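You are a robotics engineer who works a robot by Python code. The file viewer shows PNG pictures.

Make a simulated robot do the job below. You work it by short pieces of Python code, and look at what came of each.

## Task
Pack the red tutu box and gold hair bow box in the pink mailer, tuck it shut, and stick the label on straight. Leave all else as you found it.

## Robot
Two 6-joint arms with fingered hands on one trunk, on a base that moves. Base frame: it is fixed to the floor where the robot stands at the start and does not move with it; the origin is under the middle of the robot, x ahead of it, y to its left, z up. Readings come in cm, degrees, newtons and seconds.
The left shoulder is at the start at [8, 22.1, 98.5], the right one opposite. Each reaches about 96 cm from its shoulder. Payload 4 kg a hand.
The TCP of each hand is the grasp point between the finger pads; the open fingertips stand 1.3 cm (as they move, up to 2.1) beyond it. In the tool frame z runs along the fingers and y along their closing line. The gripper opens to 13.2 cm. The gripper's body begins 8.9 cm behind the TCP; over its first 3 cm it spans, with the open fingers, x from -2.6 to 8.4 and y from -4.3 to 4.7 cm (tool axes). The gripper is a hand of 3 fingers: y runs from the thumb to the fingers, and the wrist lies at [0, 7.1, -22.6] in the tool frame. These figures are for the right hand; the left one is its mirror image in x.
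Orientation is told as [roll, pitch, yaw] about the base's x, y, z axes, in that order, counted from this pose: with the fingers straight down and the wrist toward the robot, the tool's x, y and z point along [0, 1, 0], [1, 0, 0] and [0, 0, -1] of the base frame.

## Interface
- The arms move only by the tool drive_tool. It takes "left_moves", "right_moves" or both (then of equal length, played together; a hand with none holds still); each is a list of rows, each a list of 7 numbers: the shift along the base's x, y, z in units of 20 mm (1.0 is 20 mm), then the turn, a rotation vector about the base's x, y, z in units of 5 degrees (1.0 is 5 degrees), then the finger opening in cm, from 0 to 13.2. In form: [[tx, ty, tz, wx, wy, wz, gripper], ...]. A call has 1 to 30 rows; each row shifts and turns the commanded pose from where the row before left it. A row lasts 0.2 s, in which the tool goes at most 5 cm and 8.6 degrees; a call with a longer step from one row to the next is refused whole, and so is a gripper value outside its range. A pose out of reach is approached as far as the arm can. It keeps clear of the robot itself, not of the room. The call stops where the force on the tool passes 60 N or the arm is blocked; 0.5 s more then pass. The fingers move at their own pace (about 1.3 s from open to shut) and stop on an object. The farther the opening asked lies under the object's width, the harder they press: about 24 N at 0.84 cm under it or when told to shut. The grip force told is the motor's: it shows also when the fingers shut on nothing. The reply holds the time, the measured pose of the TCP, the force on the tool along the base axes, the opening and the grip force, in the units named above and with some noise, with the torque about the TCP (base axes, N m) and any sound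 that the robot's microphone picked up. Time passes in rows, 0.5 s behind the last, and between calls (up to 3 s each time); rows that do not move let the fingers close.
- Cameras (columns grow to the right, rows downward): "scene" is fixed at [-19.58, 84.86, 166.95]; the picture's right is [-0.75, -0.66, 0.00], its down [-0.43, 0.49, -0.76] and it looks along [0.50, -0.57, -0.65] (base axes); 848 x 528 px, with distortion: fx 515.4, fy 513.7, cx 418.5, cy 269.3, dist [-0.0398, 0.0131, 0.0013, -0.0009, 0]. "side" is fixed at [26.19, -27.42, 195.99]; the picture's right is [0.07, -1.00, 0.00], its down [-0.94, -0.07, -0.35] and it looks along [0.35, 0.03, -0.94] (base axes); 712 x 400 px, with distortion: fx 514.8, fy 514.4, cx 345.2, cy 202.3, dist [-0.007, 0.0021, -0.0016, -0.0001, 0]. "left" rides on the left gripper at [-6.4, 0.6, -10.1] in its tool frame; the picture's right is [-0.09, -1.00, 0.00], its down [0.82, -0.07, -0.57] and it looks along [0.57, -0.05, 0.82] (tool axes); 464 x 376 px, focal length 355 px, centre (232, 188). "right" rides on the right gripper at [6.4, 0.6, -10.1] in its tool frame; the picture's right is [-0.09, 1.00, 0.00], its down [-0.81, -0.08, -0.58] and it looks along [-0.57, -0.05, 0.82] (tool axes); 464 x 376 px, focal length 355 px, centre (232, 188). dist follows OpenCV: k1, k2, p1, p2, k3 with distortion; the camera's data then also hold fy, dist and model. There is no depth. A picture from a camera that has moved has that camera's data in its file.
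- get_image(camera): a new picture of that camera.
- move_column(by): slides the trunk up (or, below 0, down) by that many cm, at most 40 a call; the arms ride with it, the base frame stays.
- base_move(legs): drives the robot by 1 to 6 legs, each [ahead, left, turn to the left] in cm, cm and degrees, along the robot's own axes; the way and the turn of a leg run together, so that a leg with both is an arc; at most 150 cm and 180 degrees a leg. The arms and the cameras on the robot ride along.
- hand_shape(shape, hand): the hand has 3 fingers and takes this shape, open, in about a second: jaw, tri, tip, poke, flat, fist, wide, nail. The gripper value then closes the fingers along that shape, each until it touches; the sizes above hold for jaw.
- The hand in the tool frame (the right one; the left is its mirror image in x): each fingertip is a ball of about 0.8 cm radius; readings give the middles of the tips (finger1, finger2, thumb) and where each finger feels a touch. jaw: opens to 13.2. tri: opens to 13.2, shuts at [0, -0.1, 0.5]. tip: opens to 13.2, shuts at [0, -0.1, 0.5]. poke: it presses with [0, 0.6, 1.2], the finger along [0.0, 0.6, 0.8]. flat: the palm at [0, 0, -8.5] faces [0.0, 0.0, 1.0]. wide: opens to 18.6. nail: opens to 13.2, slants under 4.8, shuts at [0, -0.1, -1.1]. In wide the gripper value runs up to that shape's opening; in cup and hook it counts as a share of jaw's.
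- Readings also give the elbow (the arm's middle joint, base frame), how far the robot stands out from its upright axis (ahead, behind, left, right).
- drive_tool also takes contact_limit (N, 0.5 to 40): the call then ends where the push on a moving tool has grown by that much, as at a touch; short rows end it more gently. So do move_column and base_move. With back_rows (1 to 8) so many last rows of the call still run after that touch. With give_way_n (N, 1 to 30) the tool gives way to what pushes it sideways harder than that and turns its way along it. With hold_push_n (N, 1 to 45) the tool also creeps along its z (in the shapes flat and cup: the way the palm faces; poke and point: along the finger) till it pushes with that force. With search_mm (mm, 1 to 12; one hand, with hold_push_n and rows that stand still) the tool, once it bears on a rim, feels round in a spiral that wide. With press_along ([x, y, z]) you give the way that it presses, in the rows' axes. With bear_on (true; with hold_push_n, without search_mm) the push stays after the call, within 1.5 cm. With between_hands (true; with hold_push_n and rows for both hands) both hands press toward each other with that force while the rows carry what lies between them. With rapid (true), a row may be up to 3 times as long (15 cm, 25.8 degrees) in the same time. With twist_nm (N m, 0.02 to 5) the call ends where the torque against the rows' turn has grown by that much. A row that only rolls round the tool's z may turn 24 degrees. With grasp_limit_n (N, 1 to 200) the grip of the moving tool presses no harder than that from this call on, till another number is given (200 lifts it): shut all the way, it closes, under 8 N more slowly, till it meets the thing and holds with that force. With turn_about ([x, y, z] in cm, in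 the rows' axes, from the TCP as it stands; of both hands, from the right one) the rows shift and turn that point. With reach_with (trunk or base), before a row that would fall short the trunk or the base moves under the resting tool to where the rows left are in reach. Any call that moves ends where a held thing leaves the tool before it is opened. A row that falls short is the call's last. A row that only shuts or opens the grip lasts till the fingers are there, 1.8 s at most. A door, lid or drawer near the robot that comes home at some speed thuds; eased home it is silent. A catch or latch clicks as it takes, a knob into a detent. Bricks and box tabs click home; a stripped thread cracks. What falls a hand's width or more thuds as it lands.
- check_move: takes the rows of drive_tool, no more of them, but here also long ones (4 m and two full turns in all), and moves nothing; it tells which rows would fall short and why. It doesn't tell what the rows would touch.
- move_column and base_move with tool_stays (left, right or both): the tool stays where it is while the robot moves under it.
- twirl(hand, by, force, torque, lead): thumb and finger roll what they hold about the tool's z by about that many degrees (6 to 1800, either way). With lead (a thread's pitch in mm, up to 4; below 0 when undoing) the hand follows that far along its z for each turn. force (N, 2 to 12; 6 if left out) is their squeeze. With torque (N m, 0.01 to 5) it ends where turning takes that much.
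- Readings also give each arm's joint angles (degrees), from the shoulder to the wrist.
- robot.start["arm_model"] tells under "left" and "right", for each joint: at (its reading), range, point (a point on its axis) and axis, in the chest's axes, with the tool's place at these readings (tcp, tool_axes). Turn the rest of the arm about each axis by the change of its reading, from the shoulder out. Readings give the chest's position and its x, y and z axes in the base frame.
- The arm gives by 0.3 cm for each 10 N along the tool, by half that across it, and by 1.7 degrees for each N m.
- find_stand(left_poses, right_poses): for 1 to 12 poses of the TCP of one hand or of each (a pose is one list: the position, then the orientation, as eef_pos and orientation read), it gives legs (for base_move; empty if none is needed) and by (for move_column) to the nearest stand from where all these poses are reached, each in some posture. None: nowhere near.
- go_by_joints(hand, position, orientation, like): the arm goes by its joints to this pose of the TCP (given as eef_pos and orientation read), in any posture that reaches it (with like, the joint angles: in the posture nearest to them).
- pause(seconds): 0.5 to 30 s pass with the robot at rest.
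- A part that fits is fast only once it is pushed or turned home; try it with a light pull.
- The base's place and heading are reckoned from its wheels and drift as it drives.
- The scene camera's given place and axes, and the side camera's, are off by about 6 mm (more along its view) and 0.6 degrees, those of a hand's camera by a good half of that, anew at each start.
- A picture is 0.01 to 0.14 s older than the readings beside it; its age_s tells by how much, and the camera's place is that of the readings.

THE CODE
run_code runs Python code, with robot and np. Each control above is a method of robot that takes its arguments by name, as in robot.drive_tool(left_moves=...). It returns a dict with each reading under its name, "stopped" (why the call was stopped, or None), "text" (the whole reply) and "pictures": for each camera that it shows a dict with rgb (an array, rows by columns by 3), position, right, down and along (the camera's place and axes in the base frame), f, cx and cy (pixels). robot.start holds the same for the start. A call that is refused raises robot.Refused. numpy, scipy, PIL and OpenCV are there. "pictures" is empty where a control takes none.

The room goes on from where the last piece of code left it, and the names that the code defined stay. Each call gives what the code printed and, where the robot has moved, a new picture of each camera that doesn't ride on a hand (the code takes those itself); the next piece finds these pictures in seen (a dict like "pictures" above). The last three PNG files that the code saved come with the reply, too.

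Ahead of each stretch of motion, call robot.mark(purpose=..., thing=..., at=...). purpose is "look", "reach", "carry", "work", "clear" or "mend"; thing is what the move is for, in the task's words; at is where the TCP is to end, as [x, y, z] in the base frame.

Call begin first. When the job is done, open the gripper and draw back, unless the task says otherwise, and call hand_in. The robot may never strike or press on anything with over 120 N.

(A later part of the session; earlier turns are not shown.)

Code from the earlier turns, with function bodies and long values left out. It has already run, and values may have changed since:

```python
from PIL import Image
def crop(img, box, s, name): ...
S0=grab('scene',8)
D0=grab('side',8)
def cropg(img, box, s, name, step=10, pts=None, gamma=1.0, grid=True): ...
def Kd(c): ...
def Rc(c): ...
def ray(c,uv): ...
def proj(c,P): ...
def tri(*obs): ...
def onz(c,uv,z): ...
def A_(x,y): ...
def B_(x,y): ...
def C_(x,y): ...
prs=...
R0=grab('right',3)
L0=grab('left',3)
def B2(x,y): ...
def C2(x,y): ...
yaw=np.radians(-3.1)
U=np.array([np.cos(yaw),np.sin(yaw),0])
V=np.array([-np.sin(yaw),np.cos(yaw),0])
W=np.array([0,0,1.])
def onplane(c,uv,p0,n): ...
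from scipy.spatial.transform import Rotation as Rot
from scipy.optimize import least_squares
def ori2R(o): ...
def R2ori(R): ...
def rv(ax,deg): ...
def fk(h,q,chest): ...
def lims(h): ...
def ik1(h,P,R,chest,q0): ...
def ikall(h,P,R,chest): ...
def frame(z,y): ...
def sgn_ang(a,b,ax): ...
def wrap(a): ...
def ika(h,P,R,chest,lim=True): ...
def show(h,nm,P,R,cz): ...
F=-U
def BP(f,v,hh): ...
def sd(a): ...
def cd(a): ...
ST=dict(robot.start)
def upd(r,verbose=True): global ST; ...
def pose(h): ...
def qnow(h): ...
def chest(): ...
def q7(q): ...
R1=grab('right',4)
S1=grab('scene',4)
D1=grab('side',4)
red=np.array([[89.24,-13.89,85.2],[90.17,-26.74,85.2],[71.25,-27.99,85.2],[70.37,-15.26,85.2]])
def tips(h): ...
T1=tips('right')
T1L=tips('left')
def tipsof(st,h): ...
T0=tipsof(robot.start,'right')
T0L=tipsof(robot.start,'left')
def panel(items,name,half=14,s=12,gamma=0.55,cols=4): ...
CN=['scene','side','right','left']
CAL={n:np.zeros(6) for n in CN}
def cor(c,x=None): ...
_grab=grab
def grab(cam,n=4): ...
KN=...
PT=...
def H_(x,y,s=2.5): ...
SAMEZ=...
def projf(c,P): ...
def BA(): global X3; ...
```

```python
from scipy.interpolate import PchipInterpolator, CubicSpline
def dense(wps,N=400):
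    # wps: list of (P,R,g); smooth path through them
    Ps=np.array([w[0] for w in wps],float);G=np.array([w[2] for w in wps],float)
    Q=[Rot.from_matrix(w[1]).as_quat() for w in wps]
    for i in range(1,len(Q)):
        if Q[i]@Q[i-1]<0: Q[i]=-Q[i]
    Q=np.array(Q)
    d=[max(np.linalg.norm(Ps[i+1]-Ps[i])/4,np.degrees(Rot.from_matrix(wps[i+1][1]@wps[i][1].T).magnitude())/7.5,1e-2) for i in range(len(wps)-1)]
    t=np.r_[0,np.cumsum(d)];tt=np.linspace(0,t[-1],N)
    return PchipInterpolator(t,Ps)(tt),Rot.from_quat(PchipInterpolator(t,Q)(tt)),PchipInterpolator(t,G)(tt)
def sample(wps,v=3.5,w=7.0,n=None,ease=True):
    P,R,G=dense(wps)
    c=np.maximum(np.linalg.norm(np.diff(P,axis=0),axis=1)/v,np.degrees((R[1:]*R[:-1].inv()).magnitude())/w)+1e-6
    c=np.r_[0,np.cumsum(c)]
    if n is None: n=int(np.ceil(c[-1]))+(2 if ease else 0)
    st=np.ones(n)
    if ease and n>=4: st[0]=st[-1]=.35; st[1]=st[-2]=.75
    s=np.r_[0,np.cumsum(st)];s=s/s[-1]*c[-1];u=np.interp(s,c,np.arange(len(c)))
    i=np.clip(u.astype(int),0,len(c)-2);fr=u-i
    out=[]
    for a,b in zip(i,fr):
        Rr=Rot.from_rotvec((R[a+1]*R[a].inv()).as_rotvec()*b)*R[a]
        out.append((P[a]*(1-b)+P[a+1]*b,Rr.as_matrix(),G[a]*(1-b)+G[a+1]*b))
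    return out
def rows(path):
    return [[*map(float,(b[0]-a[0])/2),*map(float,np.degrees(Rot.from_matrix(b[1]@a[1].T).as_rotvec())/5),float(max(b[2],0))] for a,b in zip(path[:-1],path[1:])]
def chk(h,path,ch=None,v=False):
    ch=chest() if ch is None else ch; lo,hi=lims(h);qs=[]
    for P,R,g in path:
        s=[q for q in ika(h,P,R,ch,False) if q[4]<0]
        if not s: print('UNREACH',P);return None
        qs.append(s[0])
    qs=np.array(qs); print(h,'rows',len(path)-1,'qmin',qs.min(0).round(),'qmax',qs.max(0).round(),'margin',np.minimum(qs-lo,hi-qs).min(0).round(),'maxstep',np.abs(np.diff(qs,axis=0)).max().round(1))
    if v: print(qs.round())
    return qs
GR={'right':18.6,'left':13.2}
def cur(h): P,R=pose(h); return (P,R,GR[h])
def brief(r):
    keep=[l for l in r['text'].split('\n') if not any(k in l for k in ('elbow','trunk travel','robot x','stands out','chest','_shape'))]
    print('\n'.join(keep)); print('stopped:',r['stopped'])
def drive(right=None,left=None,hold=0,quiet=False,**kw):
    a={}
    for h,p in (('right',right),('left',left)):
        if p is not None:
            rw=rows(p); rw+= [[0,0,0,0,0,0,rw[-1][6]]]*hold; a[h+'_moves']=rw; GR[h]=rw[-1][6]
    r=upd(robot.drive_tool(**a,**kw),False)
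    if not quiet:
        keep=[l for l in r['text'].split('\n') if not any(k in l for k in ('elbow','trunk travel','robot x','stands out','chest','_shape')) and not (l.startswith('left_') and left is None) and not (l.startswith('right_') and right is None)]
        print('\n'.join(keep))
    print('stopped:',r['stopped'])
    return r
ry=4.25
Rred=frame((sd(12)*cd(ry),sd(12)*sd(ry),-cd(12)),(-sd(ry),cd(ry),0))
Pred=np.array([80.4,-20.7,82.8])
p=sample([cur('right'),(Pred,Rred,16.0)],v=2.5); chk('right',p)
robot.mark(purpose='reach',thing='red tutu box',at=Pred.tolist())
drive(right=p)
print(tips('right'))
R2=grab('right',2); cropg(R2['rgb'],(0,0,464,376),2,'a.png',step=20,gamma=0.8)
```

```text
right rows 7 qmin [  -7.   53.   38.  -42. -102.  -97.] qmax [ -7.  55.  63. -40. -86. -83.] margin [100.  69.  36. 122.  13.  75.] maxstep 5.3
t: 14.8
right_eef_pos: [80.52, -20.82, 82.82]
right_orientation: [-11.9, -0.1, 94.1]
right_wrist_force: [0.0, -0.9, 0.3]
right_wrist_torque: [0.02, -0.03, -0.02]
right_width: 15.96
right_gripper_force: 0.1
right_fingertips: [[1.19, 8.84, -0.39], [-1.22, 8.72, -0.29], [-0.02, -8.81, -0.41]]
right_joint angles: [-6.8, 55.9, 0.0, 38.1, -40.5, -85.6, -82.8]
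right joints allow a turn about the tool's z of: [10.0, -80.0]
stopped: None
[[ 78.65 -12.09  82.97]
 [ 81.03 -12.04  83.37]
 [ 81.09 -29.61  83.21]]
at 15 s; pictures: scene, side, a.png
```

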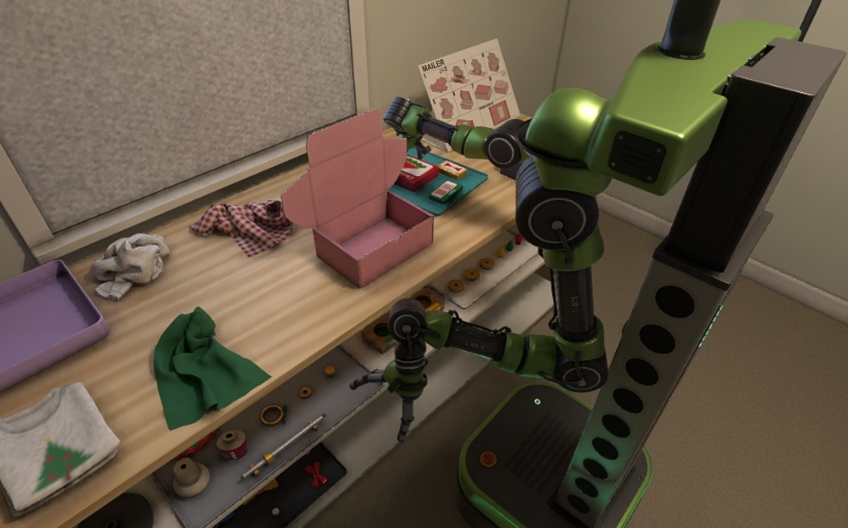

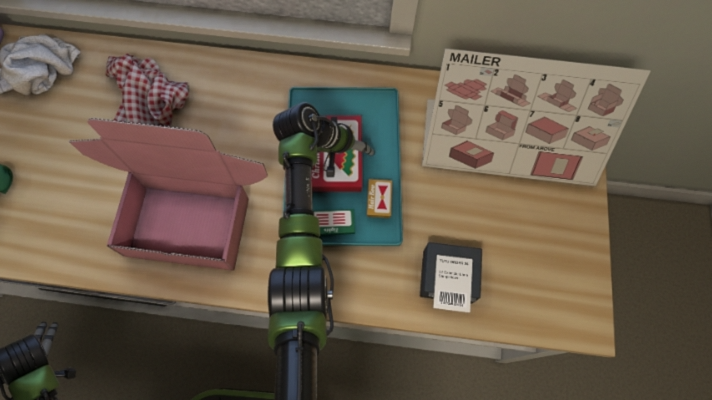

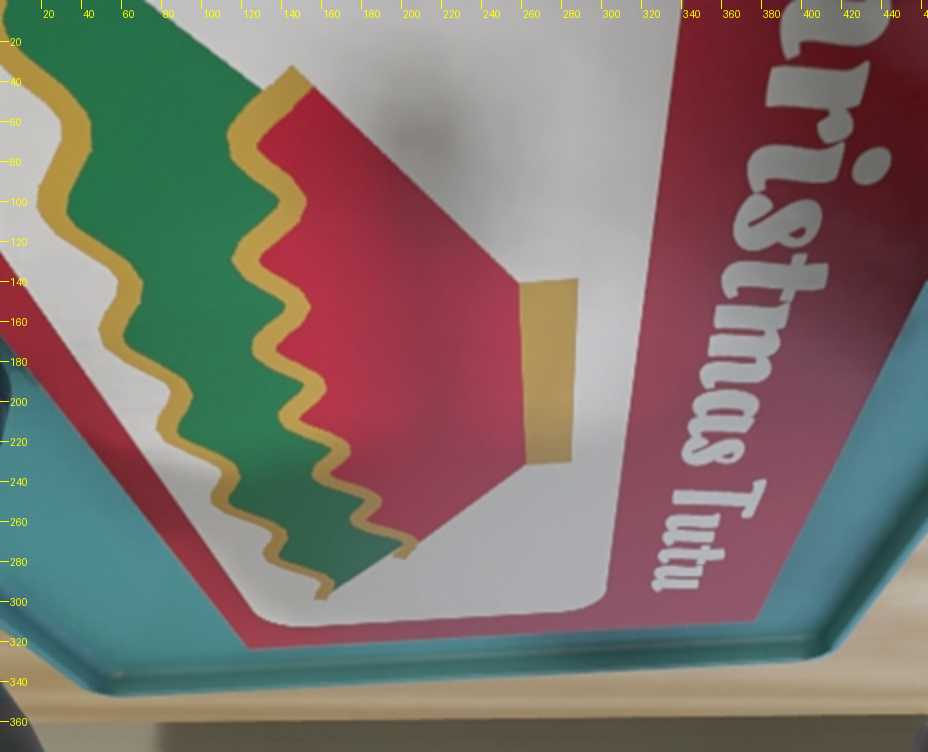

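```python
PT['red FL'].append((R2,H_(756,620,2),1.5));PT['red FR'].append((R2,H_(247,649,2),1.5))
PT['belt a'].append((R2,H_(572,461,2),1.5));PT['belt b'].append((R2,H_(579,278,2),1.5))
import io,contextlib
def BAq(keys):
    with contextlib.redirect_stdout(io.StringIO()): BA()
    for n in CN: print(n,CAL[n])
    for k in keys: print(k,X3[k],[np.round(projf(cor(c),X3[k])-uv,1).tolist() for c,uv,_ in PT[k]])
BAq(['red FL','red FR','belt a','belt b','red near-left top','red near-right top','red near-left bot','FL top','FR top','BL top','BR top','FL bot'])
```

```text
scene [ 0.06  0.2  -0.25  0.47 -0.03  0.73]
side [0.1  0.1  0.32 0.13 0.13 0.34]
right [ 0.08 -0.13  0.37  0.4   0.12  0.24]
left [-0.  0.  0.  0. -0.  0.]
red FL [ 89.52 -13.54  83.67] [[0.3, 0.0], [-0.3, 0.1], [0.7, -0.1]]
red FR [ 90.44 -26.43  83.7 ] [[-0.0, 0.3], [-0.2, 0.4], [0.3, -0.4]]
belt a [ 82.54 -18.8   83.7 ] [[0.1, -0.1], [0.1, 0.1], [0.0, -0.3]]
belt b [ 78.39 -19.09  83.7 ] [[-0.3, -0.1], [-0.3, 0.2], [0.1, -0.4]]
red near-left top [ 70.5  -14.96  83.69] [[-0.0, -0.1], [0.1, 0.0]]
red near-right top [ 71.47 -27.78  83.66] [[-0.2, -0.0], [0.2, -0.4]]
red near-left bot [ 70.43 -14.96  81.01] [[-0.1, -0.2], [0.2, 0.1]]
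FL top [51.41 25.64 89.26] [[-0.1, -0.1], [0.1, -0.0]]
FR top [50.22 -0.2  89.26] [[-0.1, -0.0], [0.1, -0.1]]
BL top [68.68 24.87 89.29] [[0.1, -0.1], [0.0, 0.2]]
BR top [67.42 -1.01 89.28] [[0.1, 0.1], [-0.2, -0.0]]
FL bot [51.41 25.63 80.34] [[-0.2, -0.4], [0.4, 0.1]]
at 15 s; pictures: none, as the robot has not moved
```

```python
def still(h,g,n=1): 
    c=cur(h); return [(c[0],c[1],g)]*(n+1)
drive(right=still('right',11.0,2),grasp_limit_n=15)
print(tips('right'))
O=(X3['BL top']+X3['BR top'])/2; 
e1=X3['FL top']-X3['FR top'];e2=X3['BL top']-X3['BR top'];e3=X3['lid TL']-X3['lid TR']
print([np.degrees(np.arctan2(-e[0],e[1])) for e in (e1,e2,e3)],O,(X3['FL top']+X3['FR top'])/2,(X3['lid TL']+X3['lid TR'])/2)
def setbox(o,yawdeg):
    global O,U,V,F,yaw
    O=np.array(o,float);yaw=np.radians(yawdeg);U=np.array([np.cos(yaw),np.sin(yaw),0]);V=np.array([-np.sin(yaw),np.cos(yaw),0]);F=-U
setbox(O,-2.65)
def toB(P): 
    d=np.array(P)-O; return np.stack([d@F,d@V,d@W],-1)
for k in ['FL top','FR top','BL top','BR top','FL bot','FR bot','lid TL','lid TR','Lflap tip','Rflap tip']: print(k,toB(X3[k]))
```

```text
t: 16.2
right_eef_pos: [80.55, -20.96, 82.84]
right_orientation: [-12.0, 0.1, 94.1]
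right_wrist_force: [-0.6, -0.6, 1.7]
right_mean force: [-0.16, 0.1, 0.64]
right_wrist_torque: [-0.16, 0.02, -0.03]
right_width: 12.61
right_gripper_force: 14.9
right_fingertips: [[1.23, 6.92, 0.46], [-1.17, 6.89, 0.48], [-0.02, -7.36, 0.41]]
right_touch: [[1.15, 6.31, -0.07], [-1.2, 6.29, -0.06], [-0.01, -6.44, -0.92]]
right_joint angles: [-6.8, 55.9, 0.0, 38.1, -40.8, -85.6, -82.7]
right joints allow a turn about the tool's z of: [10.0, -80.0]
stopped: None
[[ 78.95 -14.14  82.12]
 [ 81.3  -14.    82.6 ]
 [ 81.18 -28.29  82.46]]
[np.float64(-2.6404816033385696), np.float64(-2.7786486425453325), np.float64(-2.5210762084240406)] [68.05 11.93 89.29] [50.82 12.72 89.26] [ 68.    11.89 106.29]
FL top [17.26 12.92 -0.02]
FR top [ 17.25 -12.94  -0.02]
BL top [-0.03 12.96  0.01]
BR top [  0.03 -12.96  -0.01]
FL bot [17.25 12.91 -8.95]
FR bot [ 17.3  -12.94  -8.92]
lid TL [ 0.08 11.5  17.03]
lid TR [  0.03 -11.59  16.98]
Lflap tip [-0.03 19.83 13.31]
Rflap tip [ -0.05 -19.91  13.3 ]
at 16 s; pictures: scene, side
```

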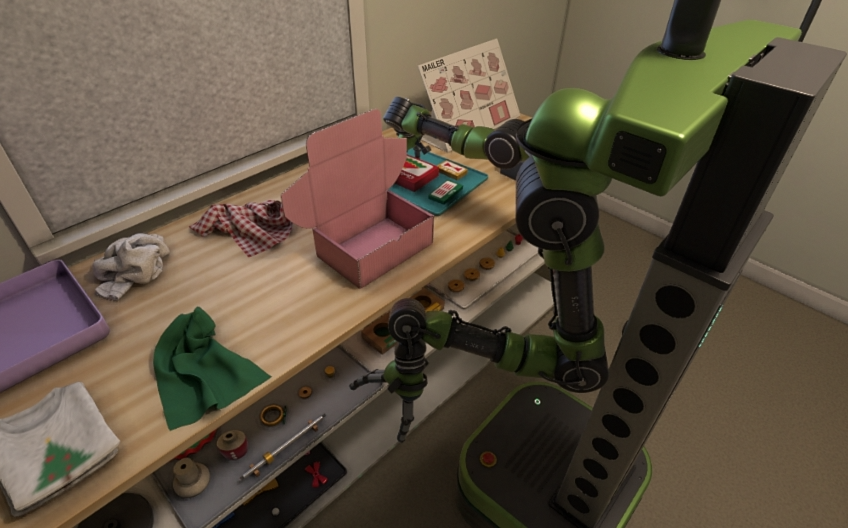

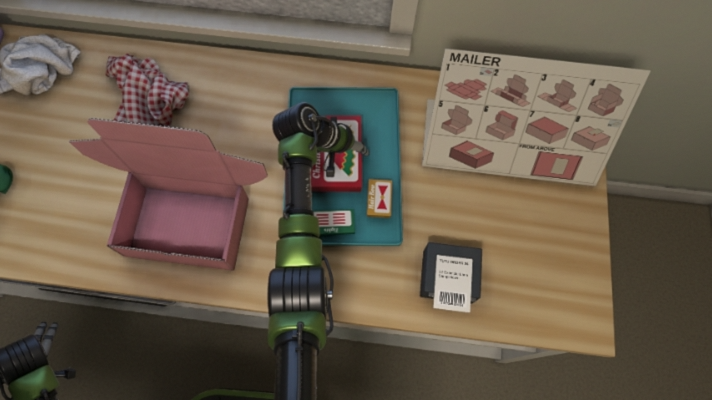

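```python
Pg,Rg=pose('right')
def Rz(a): return rv([0,0,1],a)
dy=(180-2.65)-94.1
Rpl=Rz(dy)@Rg
Pabv=BP(9.6,0,4.2)
wp=[cur('right'),(Pg+[-0.5,0,5],Rg,11),(np.array([73,-22,91.5]),Rz(5)@Rg,11),(np.array([60,-19,93.5]),Rz(45)@Rg,11),(np.array([55.0,-8,94]),Rz(78)@Rg,11),(BP(11.5,-8,4.7),Rpl,11),(Pabv,Rpl,11)]
p=sample(wp,v=3.2,w=6); chk('right',p)
# clearance of held box and fingers to lid plane
loc=np.array([[x,y,0] for x in (-9.7,9.7) for y in (-6.8,6.4)]+[[0,-8.3,0]]); 
Rb=Rz(4.1)
for P,R,g in p:
    Rrel=R@Rg.T; c=toB(P+(Rrel@Rb@loc.T).T); print(toB(P), 'min f of pts with v>-21:',np.round(min([a[0] for a in c if a[1]>-21]+[99]),1))
```

```text
right rows 26 qmin [ -35.   21.   37.  -41. -104. -156.] qmax [ -5.  56. 123.  -6. -85. -82.] margin [ 72.  68.  24. 123.  11.  16.] maxstep 12.5
[-14.01 -32.28  -6.45] min f of pts with v>-21: 99
[-13.99 -32.28  -5.38] min f of pts with v>-21: 99
[-13.8  -32.29  -3.09] min f of pts with v>-21: 99
[-12.69 -32.47  -0.36] min f of pts with v>-21: 99
[-10.06 -33.08   1.08] min f of pts with v>-21: 99
[ -7.2  -33.61   2.04] min f of pts with v>-21: 99
[ -4.22 -33.69   2.71] min f of pts with v>-21: 99
[ -1.73 -33.53   3.15] min f of pts with v>-21: 99
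[  0.24 -33.27   3.46] min f of pts with v>-21: 99
[  1.93 -32.94   3.68] min f of pts with v>-21: 99
[  3.45 -32.54   3.87] min f of pts with v>-21: 99
[  4.86 -32.07   4.02] min f of pts with v>-21: 2.3
[  6.18 -31.5    4.17] min f of pts with v>-21: 4.8
[  7.41 -30.71   4.3 ] min f of pts with v>-21: 7.2
[  8.51 -29.58   4.41] min f of pts with v>-21: 9.5
[  9.54 -28.17   4.5 ] min f of pts with v>-21: 11.6
[ 10.49 -26.47   4.59] min f of pts with v>-21: 1.1
[ 11.36 -24.34   4.66] min f of pts with v>-21: 2.8
[ 12.03 -21.47   4.71] min f of pts with v>-21: 4.2
[ 12.15 -18.41   4.71] min f of pts with v>-21: 3.9
[ 12.06 -15.35   4.71] min f of pts with v>-21: 3.8
[ 11.88 -12.29   4.71] min f of pts with v>-21: 3.6
[11.62 -9.24  4.7 ] min f of pts with v>-21: 3.3
[11.24 -6.2   4.66] min f of pts with v>-21: 2.9
[10.56 -3.22  4.48] min f of pts with v>-21: 2.3
[ 9.92 -1.02  4.29] min f of pts with v>-21: 1.6
[ 9.6 -0.   4.2] min f of pts with v>-21: 1.3
at 16 s; pictures: none, as the robot has not moved
```

```python
wp=[cur('right'),(Pg+[-0.5,0,5],Rg,11),(np.array([73,-22,91.5]),Rz(5)@Rg,11),(np.array([58,-20,93.5]),Rz(48)@Rg,11),(np.array([54.5,-8,94]),Rz(79)@Rg,11),(BP(11.5,-8,4.7),Rpl,11),(Pabv,Rpl,11)]
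p=sample(wp,v=3.2,w=6); chk('right',p)
robot.mark(purpose='carry',thing='red tutu box',at=BP(8.4,0,-6.6).tolist())
drive(right=p,hold=2)
R3=grab('right',4);S3=grab('scene',4);D3=grab('side',4);T3=tips('right');print(toB(T3))
bx=np.array([X3[k] for k in ['FL top','FR top','BL top','BR top']])
cropg(R3['rgb'],(0,0,464,376),2.5,'a.png',step=20,gamma=0.8,pts=proj(cor(R3),bx))
cropg(S3['rgb'],(290,110,470,300),6,'b.png',gamma=0.7,pts=proj(cor(S3),T3))
cropg(D3['rgb'],(70,120,270,300),6,'c.png',gamma=0.7,pts=proj(cor(D3),T3))
```

```text
right rows 26 qmin [ -35.   20.   37.  -41. -104. -157.] qmax [ -4.  56. 125.  -5. -85. -82.] margin [ 72.  68.  22. 123.  11.  15.] maxstep 12.6
t: 21.9
right_eef_pos: [58.3, 12.71, 93.6]
right_orientation: [-11.9, 0.1, 177.7]
right_wrist_force: [0.9, 0.6, -1.2]
right_mean force: [-0.18, 0.48, -0.95]
right_wrist_torque: [-0.01, -0.02, 0.03]
right_width: 12.52
right_gripper_force: 14.7
right_fingertips: [[1.23, 6.87, 0.48], [-1.29, 6.81, 0.53], [-0.05, -7.52, 0.43]]
right_touch: [[1.23, 6.24, 0.11], [-1.21, 6.21, 0.05], [-0.02, -6.51, -0.78]]
right_joint angles: [-35.3, 34.6, 0.0, 97.3, -15.6, -92.7, -144.4]
right joints allow a turn about the tool's z of: [50.0, -30.0]
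stopped: None
[[16.64 -0.82  3.58]
 [16.59  1.65  4.05]
 [ 2.26  0.51  3.91]]
at 22 s; pictures: scene, side, a.png, b.png, c.png
```

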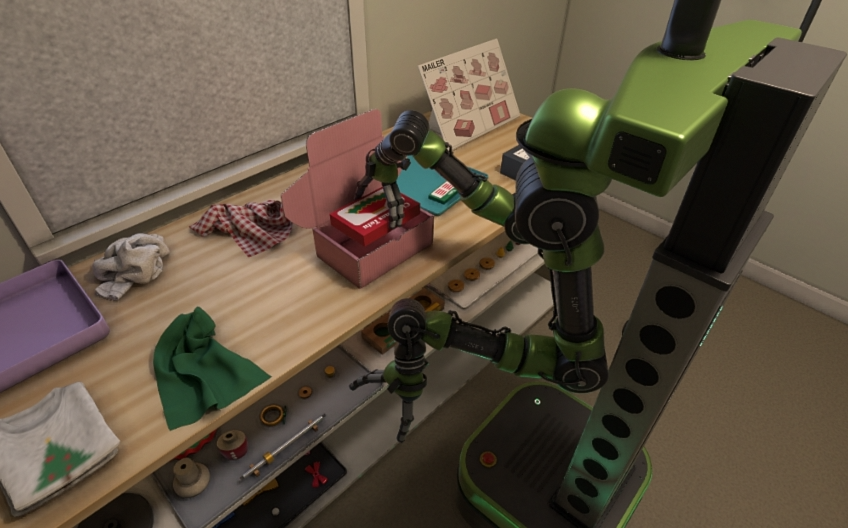

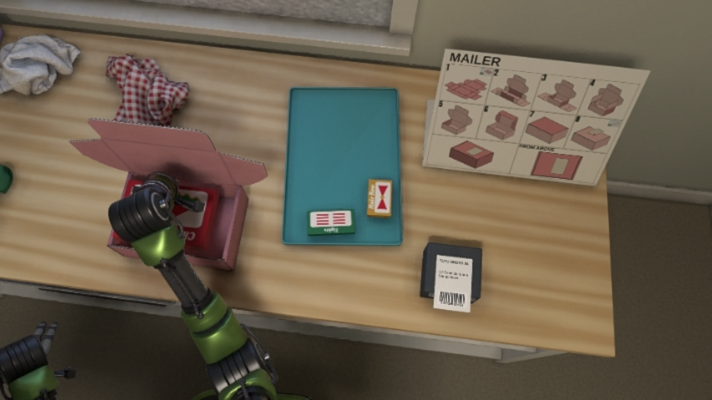

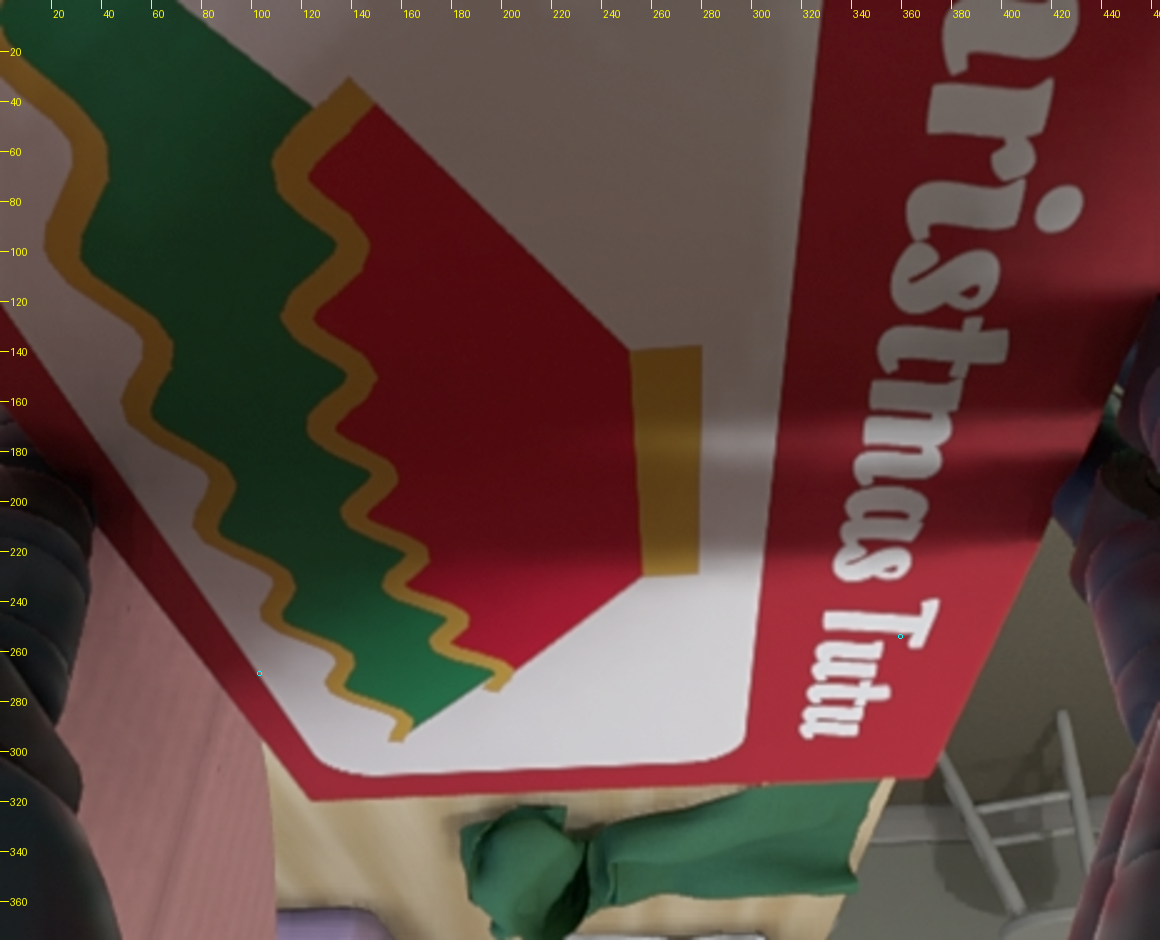

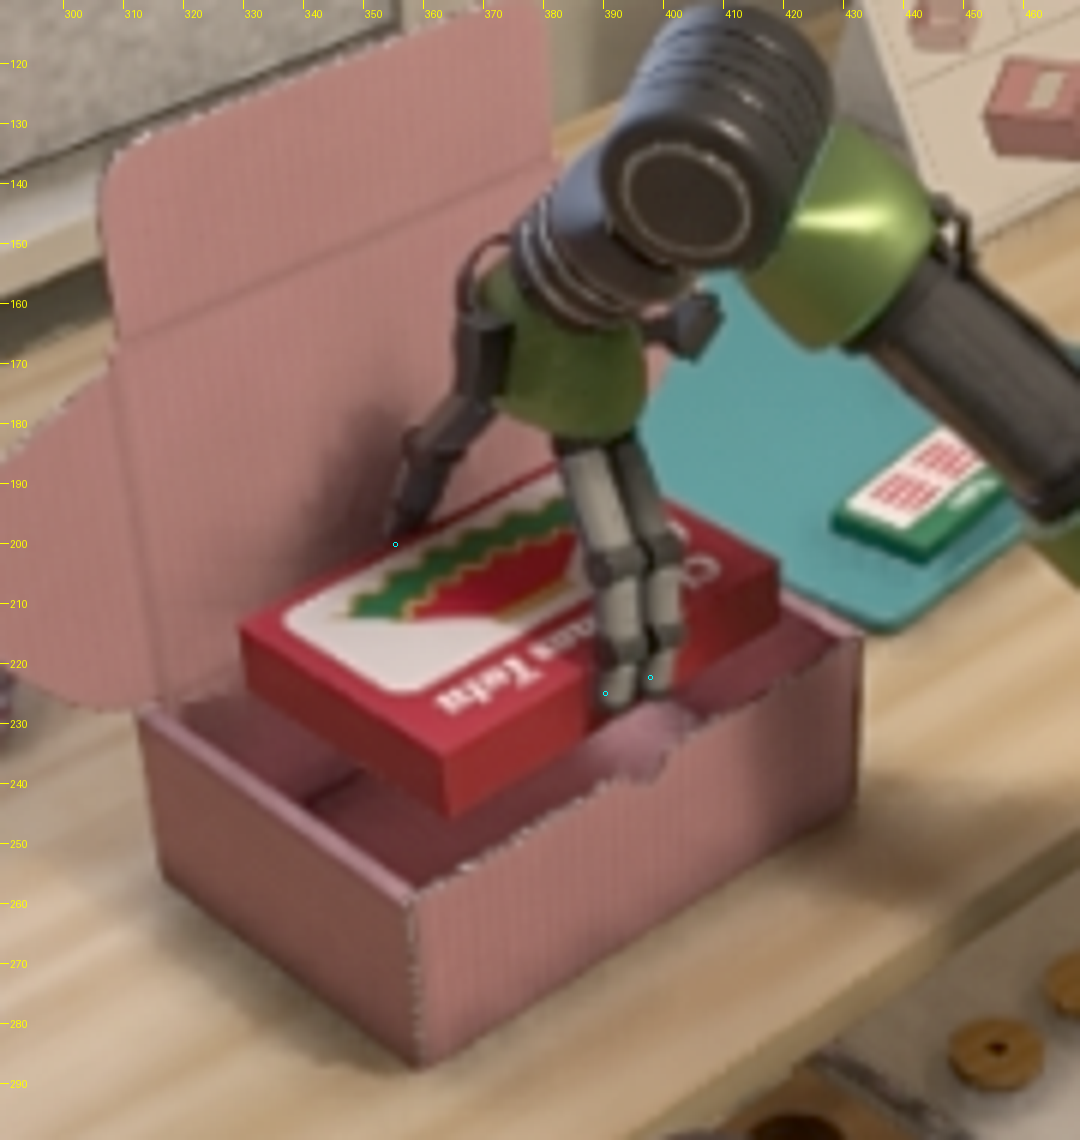

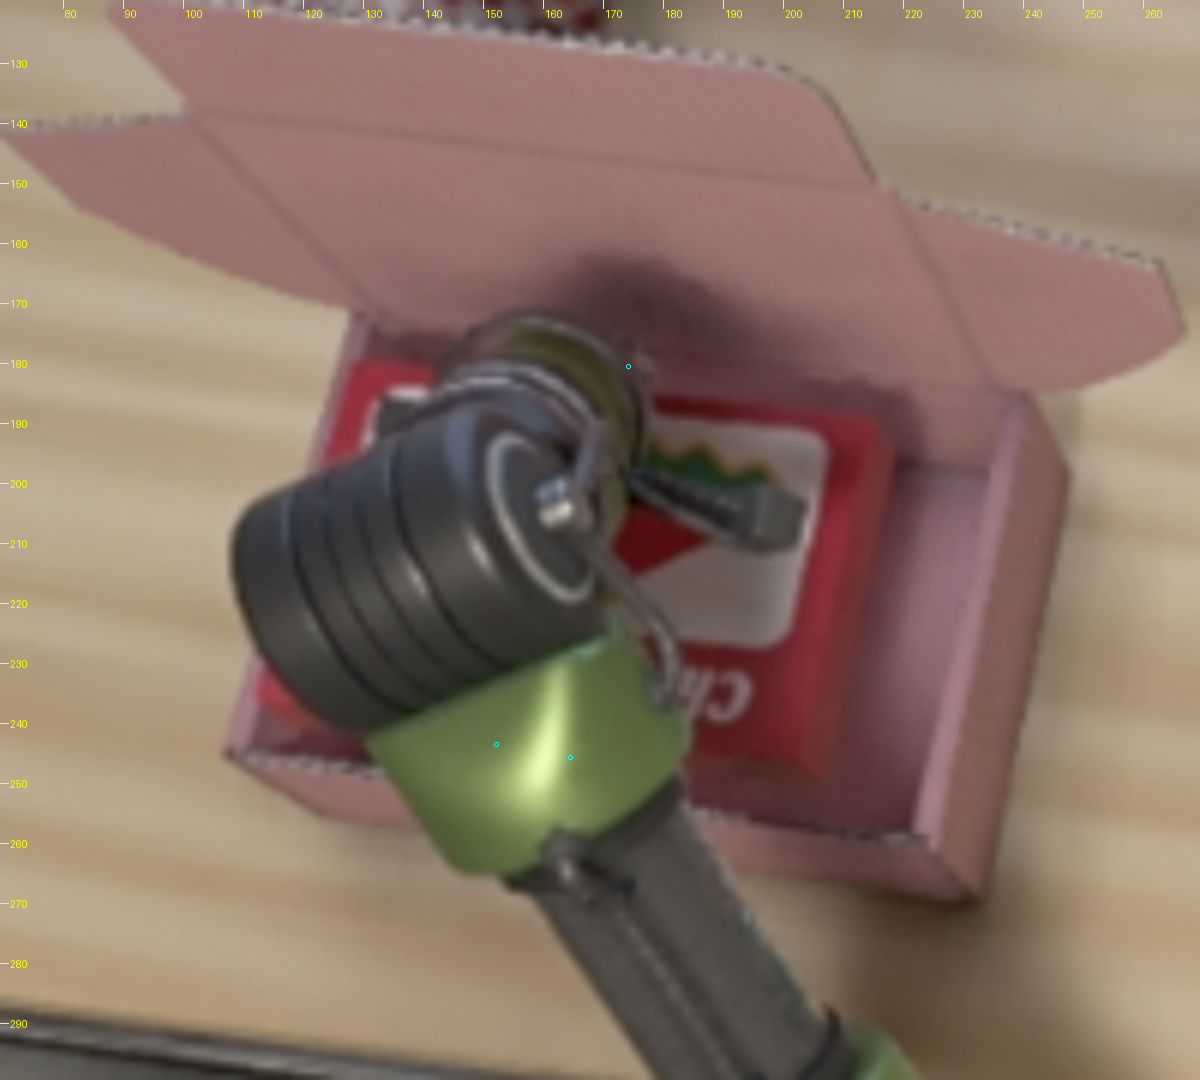

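```python
def Z_(box,s): return lambda x,y:(box[0]+x/s-.5,box[1]+y/s-.5)
sS=Z_((290,110),6);sD=Z_((70,120),6)
KN+= [(S3,T3[1],sS(617,691),.7),(S3,T3[0],sS(660,678),.7)]
PT['h FL']=[(S3,sS(445,755),.6),(R3,H_(930,777),1.5)]
PT['h BL']=[(S3,sS(240,625),.6),(R3,H_(311,801),1.5),(D3,sD(358,358),.8)]
PT['h FR']=[(S3,sS(778,565),.6),(D3,sD(803,765),.8)]
BAq(['h FL','h BL','h FR','FL top','FR top','BL top','BR top','FL bot'])
print([np.round(projf(cor(c),P)-uv,1).tolist() for c,P,uv,_ in KN])
setbox((X3['BL top']+X3['BR top'])/2,-2.65)
for k in ['h FL','h BL','h FR','FL top','FR top','BL top','BR top']: print(k,toB(X3[k]))
print(toB(onz(cor(D3),sD(880,420),X3['h FR'][2])))
print(toB(T3),toB(pose('right')[0]))
```

```text
scene [-0.06  0.2  -0.25  0.48 -0.05  0.77]
side [ 0.03 -0.04  0.37  0.18  0.12  0.36]
right [ 0.15 -0.15  0.48  0.39  0.09  0.29]
left [-0. -0.  0.  0.  0.  0.]
h FL [52.45 22.42 94.31] [[-0.3, -0.1], [0.3, -0.3]]
h BL [65.02 21.9  94.2 ] [[-0.0, -0.1], [0.0, -0.2], [-0.1, 0.0]]
h FR [51.73  3.64 94.05] [[0.6, 0.2], [-0.3, -1.0]]
FL top [51.46 25.68 89.23] [[-0.1, -0.1], [0.1, -0.0]]
FR top [50.27 -0.15 89.24] [[-0.1, -0.0], [0.1, -0.1]]
BL top [68.72 24.93 89.26] [[0.0, -0.1], [0.1, 0.2]]
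BR top [67.47 -0.95 89.25] [[0.1, 0.1], [-0.2, -0.0]]
FL bot [51.45 25.68 80.31] [[-0.2, -0.4], [0.5, 0.0]]
[[0.3, -0.1], [0.6, 0.2], [-0.1, 0.1], [-0.1, 0.0], [-0.2, 0.0], [0.5, 0.3], [0.6, 0.1], [0.3, -0.4], [-0.3, 0.3], [0.0, -0.2], [0.3, 0.7], [0.3, 0.2], [0.4, -0.4], [-1.7, 0.3], [-1.3, -0.1]]
h FL [16.11  9.7   5.06]
h BL [3.53 9.76 4.94]
h FR [15.96 -9.1   4.79]
FL top [17.26 12.91 -0.02]
FR top [ 17.24 -12.95  -0.02]
BL top [-0.03 12.96  0.  ]
BR top [  0.03 -12.96  -0.  ]
[ 3.45 -9.15  4.79]
[[16.68 -0.88  3.61]
 [16.64  1.6   4.08]
 [ 2.3   0.45  3.95]] [9.82 0.27 4.34]
at 22 s; pictures: none, as the robot has not moved
```

```python
Rpl=Rz(-0.3)@pose('right')[1]
p=sample([cur('right'),(BP(8.85,0,2.3),Rpl,11),(BP(8.85,0,-1.5),Rpl,11),(BP(8.95,0,-6.8),Rpl,11)],v=0.55,ease=False); chk('right',p)
drive(right=p,contact_limit=4)
print(toB(tips('right')),toB(pose('right')[0]))
S4=grab('scene',3);D4=grab('side',3)
cropg(S4['rgb'],(290,110,470,300),5,'b.png',gamma=0.7,pts=proj(cor(S4),bx))
cropg(D4['rgb'],(70,120,270,300),5,'c.png',gamma=0.7,pts=proj(cor(D4),bx))
```

```text
right rows 21 qmin [ -35.   28.   88.  -16.  -92. -144.] qmax [ -34.   35.   97.  -15.  -77. -140.] margin [ 72.  89.  50. 148.  23.  28.] maxstep 0.8
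t: 27.4
right_eef_pos: [59.18, 12.36, 82.97]
right_orientation: [-12.0, 0.3, 177.2]
right_wrist_force: [-0.7, -0.2, 0.2]
right_wrist_torque: [0.02, -0.12, -0.02]
right_width: 12.5
right_gripper_force: 15.0
right_fingertips: [[1.23, 6.87, 0.48], [-1.29, 6.81, 0.53], [-0.05, -7.52, 0.43]]
right_touch: [[1.21, 6.21, 0.09], [-1.22, 6.15, 0.06], [0.02, -6.54, -0.77]]
right_joint angles: [-34.6, 27.5, 0.0, 89.4, -15.9, -77.9, -140.4]
right joints allow a turn about the tool's z of: [70.0, -30.0]
stopped in row 21 (right hand): the force on the tool changed by as much as was asked; the commanded pose now lies on the row's line, as far along as the tool got
stopped: stopped in row 21 (right hand): the force on the tool changed by as much as was asked; the commanded pose now lies on the row's line, as far along as the tool got
[[15.79 -1.12 -7.05]
 [15.73  1.35 -6.57]
 [ 1.4   0.08 -6.66]] [ 8.92 -0.04 -6.29]
at 27 s; pictures: scene, side, b.png, c.png
```

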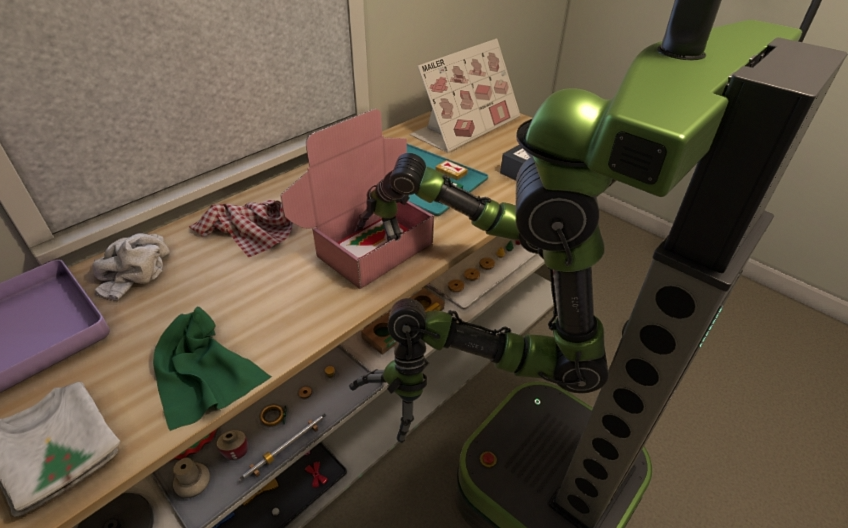

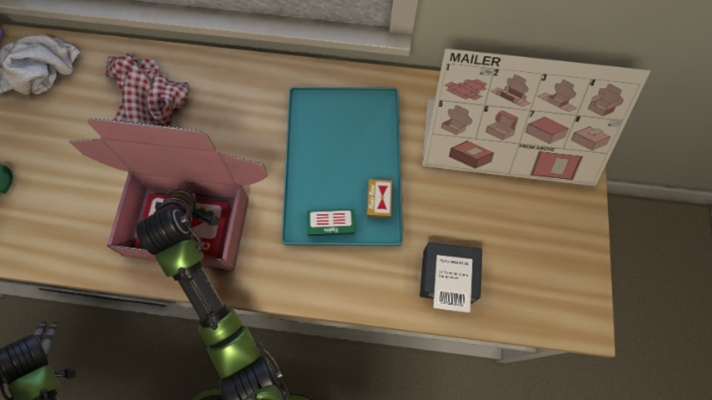

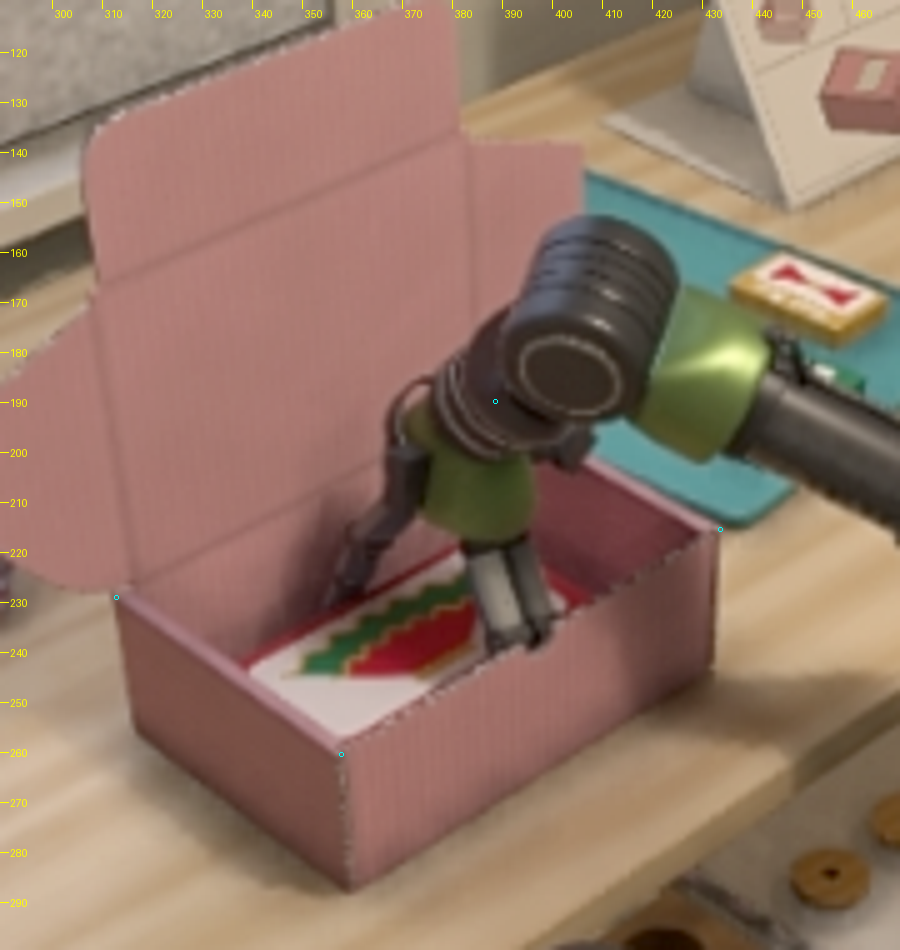

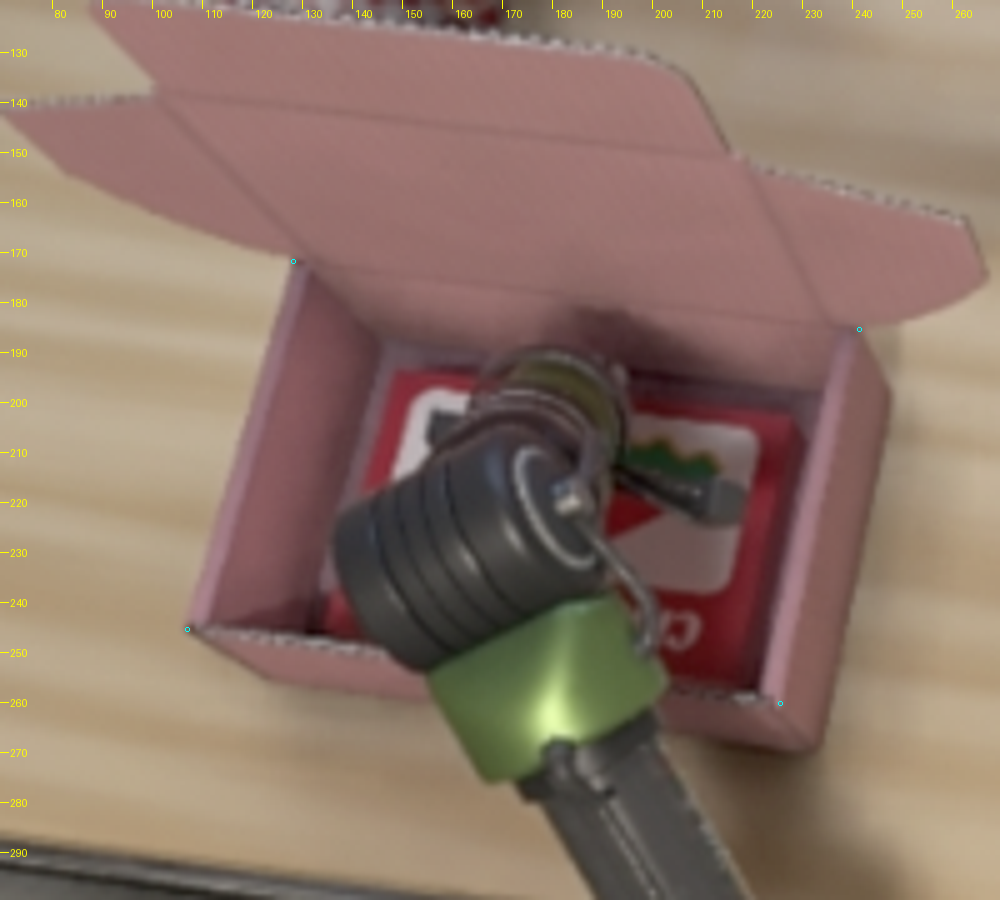

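```python
cD=cor(D0)
gold=np.array([onz(cD,B_(*xy),82.2) for xy in [(469,494),(587,499),(581,680),(460,675)]]);print(gold,gold.mean(0))
for xy in [(626,500),(629,600),(633,700),(618,600),(612,600)]: print('rim',onz(cD,B_(*xy),81.2))
gy=np.degrees(np.arctan2(*(gold[0]+gold[1]-gold[2]-gold[3])[[1,0]]));print(gy)
Rgo=frame((0,0,-1),(-sd(gy),cd(gy),0)); Pgo=gold.mean(0)+[0,0,6.5]
P,R=pose('right')
p0=[(P,R,11),(P-0.14*F,R,13.25),(P-0.28*F,R,13.25),(P-0.28*F,R,13.25),(P-0.28*F,R,13.25)]
P1=P-0.28*F
p1=sample([(P1,R,13.25),(P1+3.5*W,R,13.25),(P1+8*W,R,12.6),(BP(9.5,-1,4.5),R,11.5),(BP(11,-14,6),Rz(-15)@R,9.5),(np.array([60,-22,94]),Rz(40)@Rgo,8),(np.array([67,-31,91.5]),Rz(6)@Rgo,7.2),(Pgo,Rgo,7.2)],v=3.3,w=6.5)
chk('right',p1)
for a in p1: print(toB(a[0]),round(a[2],1))
```

```text
[[ 74.38 -29.2   82.2 ]
 [ 74.56 -34.83  82.2 ]
 [ 65.42 -34.99  82.2 ]
 [ 65.22 -29.36  82.2 ]] [ 69.9 -32.1  82.2]
rim [ 75.08 -36.77  81.2 ]
rim [ 69.95 -37.13  81.2 ]
rim [ 64.97 -37.53  81.2 ]
rim [ 69.91 -36.61  81.2 ]
rim [ 69.89 -36.33  81.2 ]
1.0102245901050704
right rows 23 qmin [ -34.   26.   70.  -42. -110. -147.] qmax [   3.   45.  117.  -15.  -78. -109.] margin [ 73.  79.  30. 122.   5.  25.] maxstep 7.9
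[ 8.64 -0.04 -6.29] 13.2
[ 8.64 -0.04 -5.18] 13.2
[ 8.64 -0.04 -2.81] 13.2
[ 8.64 -0.04  0.35] 12.9
[ 9.01 -0.37  3.43] 12.0
[10.01 -2.63  5.06] 10.9
[10.55 -5.71  5.55] 10.4
[10.87 -8.84  5.83] 10.0
[ 11.03 -11.99   5.97] 9.7
[ 10.93 -15.15   5.99] 9.4
[ 10.59 -18.29   5.93] 9.1
[ 10.09 -21.4    5.8 ] 8.9
[  9.46 -24.5    5.63] 8.7
[  8.72 -27.56   5.41] 8.5
[  7.85 -30.59   5.16] 8.3
[  6.83 -33.53   4.84] 8.1
[  5.78 -35.91   4.53] 7.9
[  4.68 -37.78   4.25] 7.7
[  3.49 -39.37   3.92] 7.5
[  2.15 -40.78   3.5 ] 7.3
[  0.57 -42.07   2.91] 7.2
[ -1.45 -43.25   1.86] 7.2
[ -3.08 -43.76   0.23] 7.2
[ -3.84 -43.95  -0.56] 7.2
at 27 s; pictures: none, as the robot has not moved
```

```python
for t in (-25,-12,0,12,25):
  for pch in (-15,0,15):
    R_=rv([0,1,0],-pch)@frame((0,sd(t),-cd(t)),(-1,0,0))
    show('right','t%d p%d'%(t,pch),(69.9,-32.1,83),R_,124.3)
```

```text
t-25 p-15      124.3 [[0, 39, 68, 161, 80, -14], [0, 39, 68, -19, -80, 166]] elbow [ 35. -22.  98.]
t-25 p0        124.3 [[1, 30, 83, 160, 71, -10], [1, 30, 83, -20, -71, 170]] elbow [ 30. -22.  94.]
t-25 p15       124.3 [[1, 21, 93, 158, 58, -5], [1, 21, 93, -22, -58, 175]] elbow [ 25. -22.  91.]
t-12 p-15      124.3 [[5, 41, 68, 173, 83, -11], [5, 41, 68, -7, -83, 169]] elbow [ 35. -24.  99.]
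t-12 p0        124.3 [[6, 31, 84, 174, 74, -10], [6, 31, 84, -6, -74, 170]] elbow [ 30. -24.  94.]
t-12 p15       124.3 [[6, 21, 95, 175, 60, -9], [6, 21, 95, -5, -60, 171]] elbow [ 25. -24.  91.]
t0 p-15        124.3 [[9, 43, 66, -176, 84, -9], [9, 43, 66, 4, -84, 171]] elbow [ 36. -27.  99.]
t0 p0          124.3 [[10, 32, 83, -173, 75, -10], [10, 32, 83, 7, -75, 170]] elbow [ 31. -26.  95.]
t0 p15         124.3 [[12, 23, 94, -169, 62, -12], [12, 23, 94, 11, -62, 168]] elbow [ 26. -26.  91.]
t12 p-15       124.3 [[14, 44, 63, -165, 84, -7], [14, 44, 63, 15, -84, 173]] elbow [ 36. -29. 100.]
t12 p0         124.3 [[15, 33, 80, -161, 76, -9], [15, 33, 80, 19, -76, 171]] elbow [ 31. -28.  95.]
t12 p15        124.3 [[17, 24, 90, -155, 64, -14], [17, 24, 90, 25, -64, 166]] elbow [ 26. -27.  92.]
t25 p-15       124.3 [[18, 45, 58, -153, 83, -5], [18, 45, 58, 27, -83, 175]] elbow [ 36. -31. 101.]
t25 p0         124.3 [[20, 35, 74, -148, 76, -9], [20, 35, 74, 32, -76, 171]] elbow [ 31. -30.  96.]
t25 p15        124.3 [[21, 27, 84, -139, 66, -17], [21, 27, 84, 41, -66, 163]] elbow [ 27. -29.  92.]
at 27 s; pictures: none, as the robot has not moved
```

```python
robot.mark(purpose='clear',thing='red tutu box',at=(P1+8*W).tolist())
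Pgo=gold.mean(0)+[-0.4,0.5,5.0]
p1=sample([(P1,R,13.25),(P1+3.5*W,R,13.25),(P1+8*W,R,12.6),(BP(9.5,-1,4.5),R,11.5),(BP(11,-14,6),Rz(-15)@R,9.5),(np.array([60,-22,94]),Rz(40)@Rgo,8),(np.array([67,-30.5,91]),Rz(6)@Rgo,7.2),(Pgo,Rgo,7.2)],v=3.3,w=6.5)
drive(right=p0+p1[1:],quiet=True)
robot.mark(purpose='reach',thing='gold hair bow box',at=(gold.mean(0)+[-0.4,0.5,0.5]).tolist())
print(ST['right_eef_pos'],ST['right_orientation'],ST['right_width'],ST['right_fingertips'],tips('right'))
R5=grab('right',3);S5=grab('scene',3);D5=grab('side',3);T5=tips('right')
cropg(R5['rgb'],(0,0,464,376),2.5,'a.png',step=20,gamma=0.8,pts=proj(cor(R5),gold))
cropg(D5['rgb'],(60,105,280,285),5,'c.png',gamma=0.7,pts=proj(cor(D5),bx))
```

```text
stopped: None
[69.49, -31.87, 87.12] [0.1, -0.5, 91.0] 7.29 [[1.2, 4.56, 0.47], [-1.18, 4.34, 0.57], [-0.01, -4.54, 0.4]] [[ 68.21 -27.33  86.69]
 [ 70.59 -27.51  86.59]
 [ 69.58 -36.41  86.68]]
at 33 s; pictures: scene, side, a.png, c.png
```

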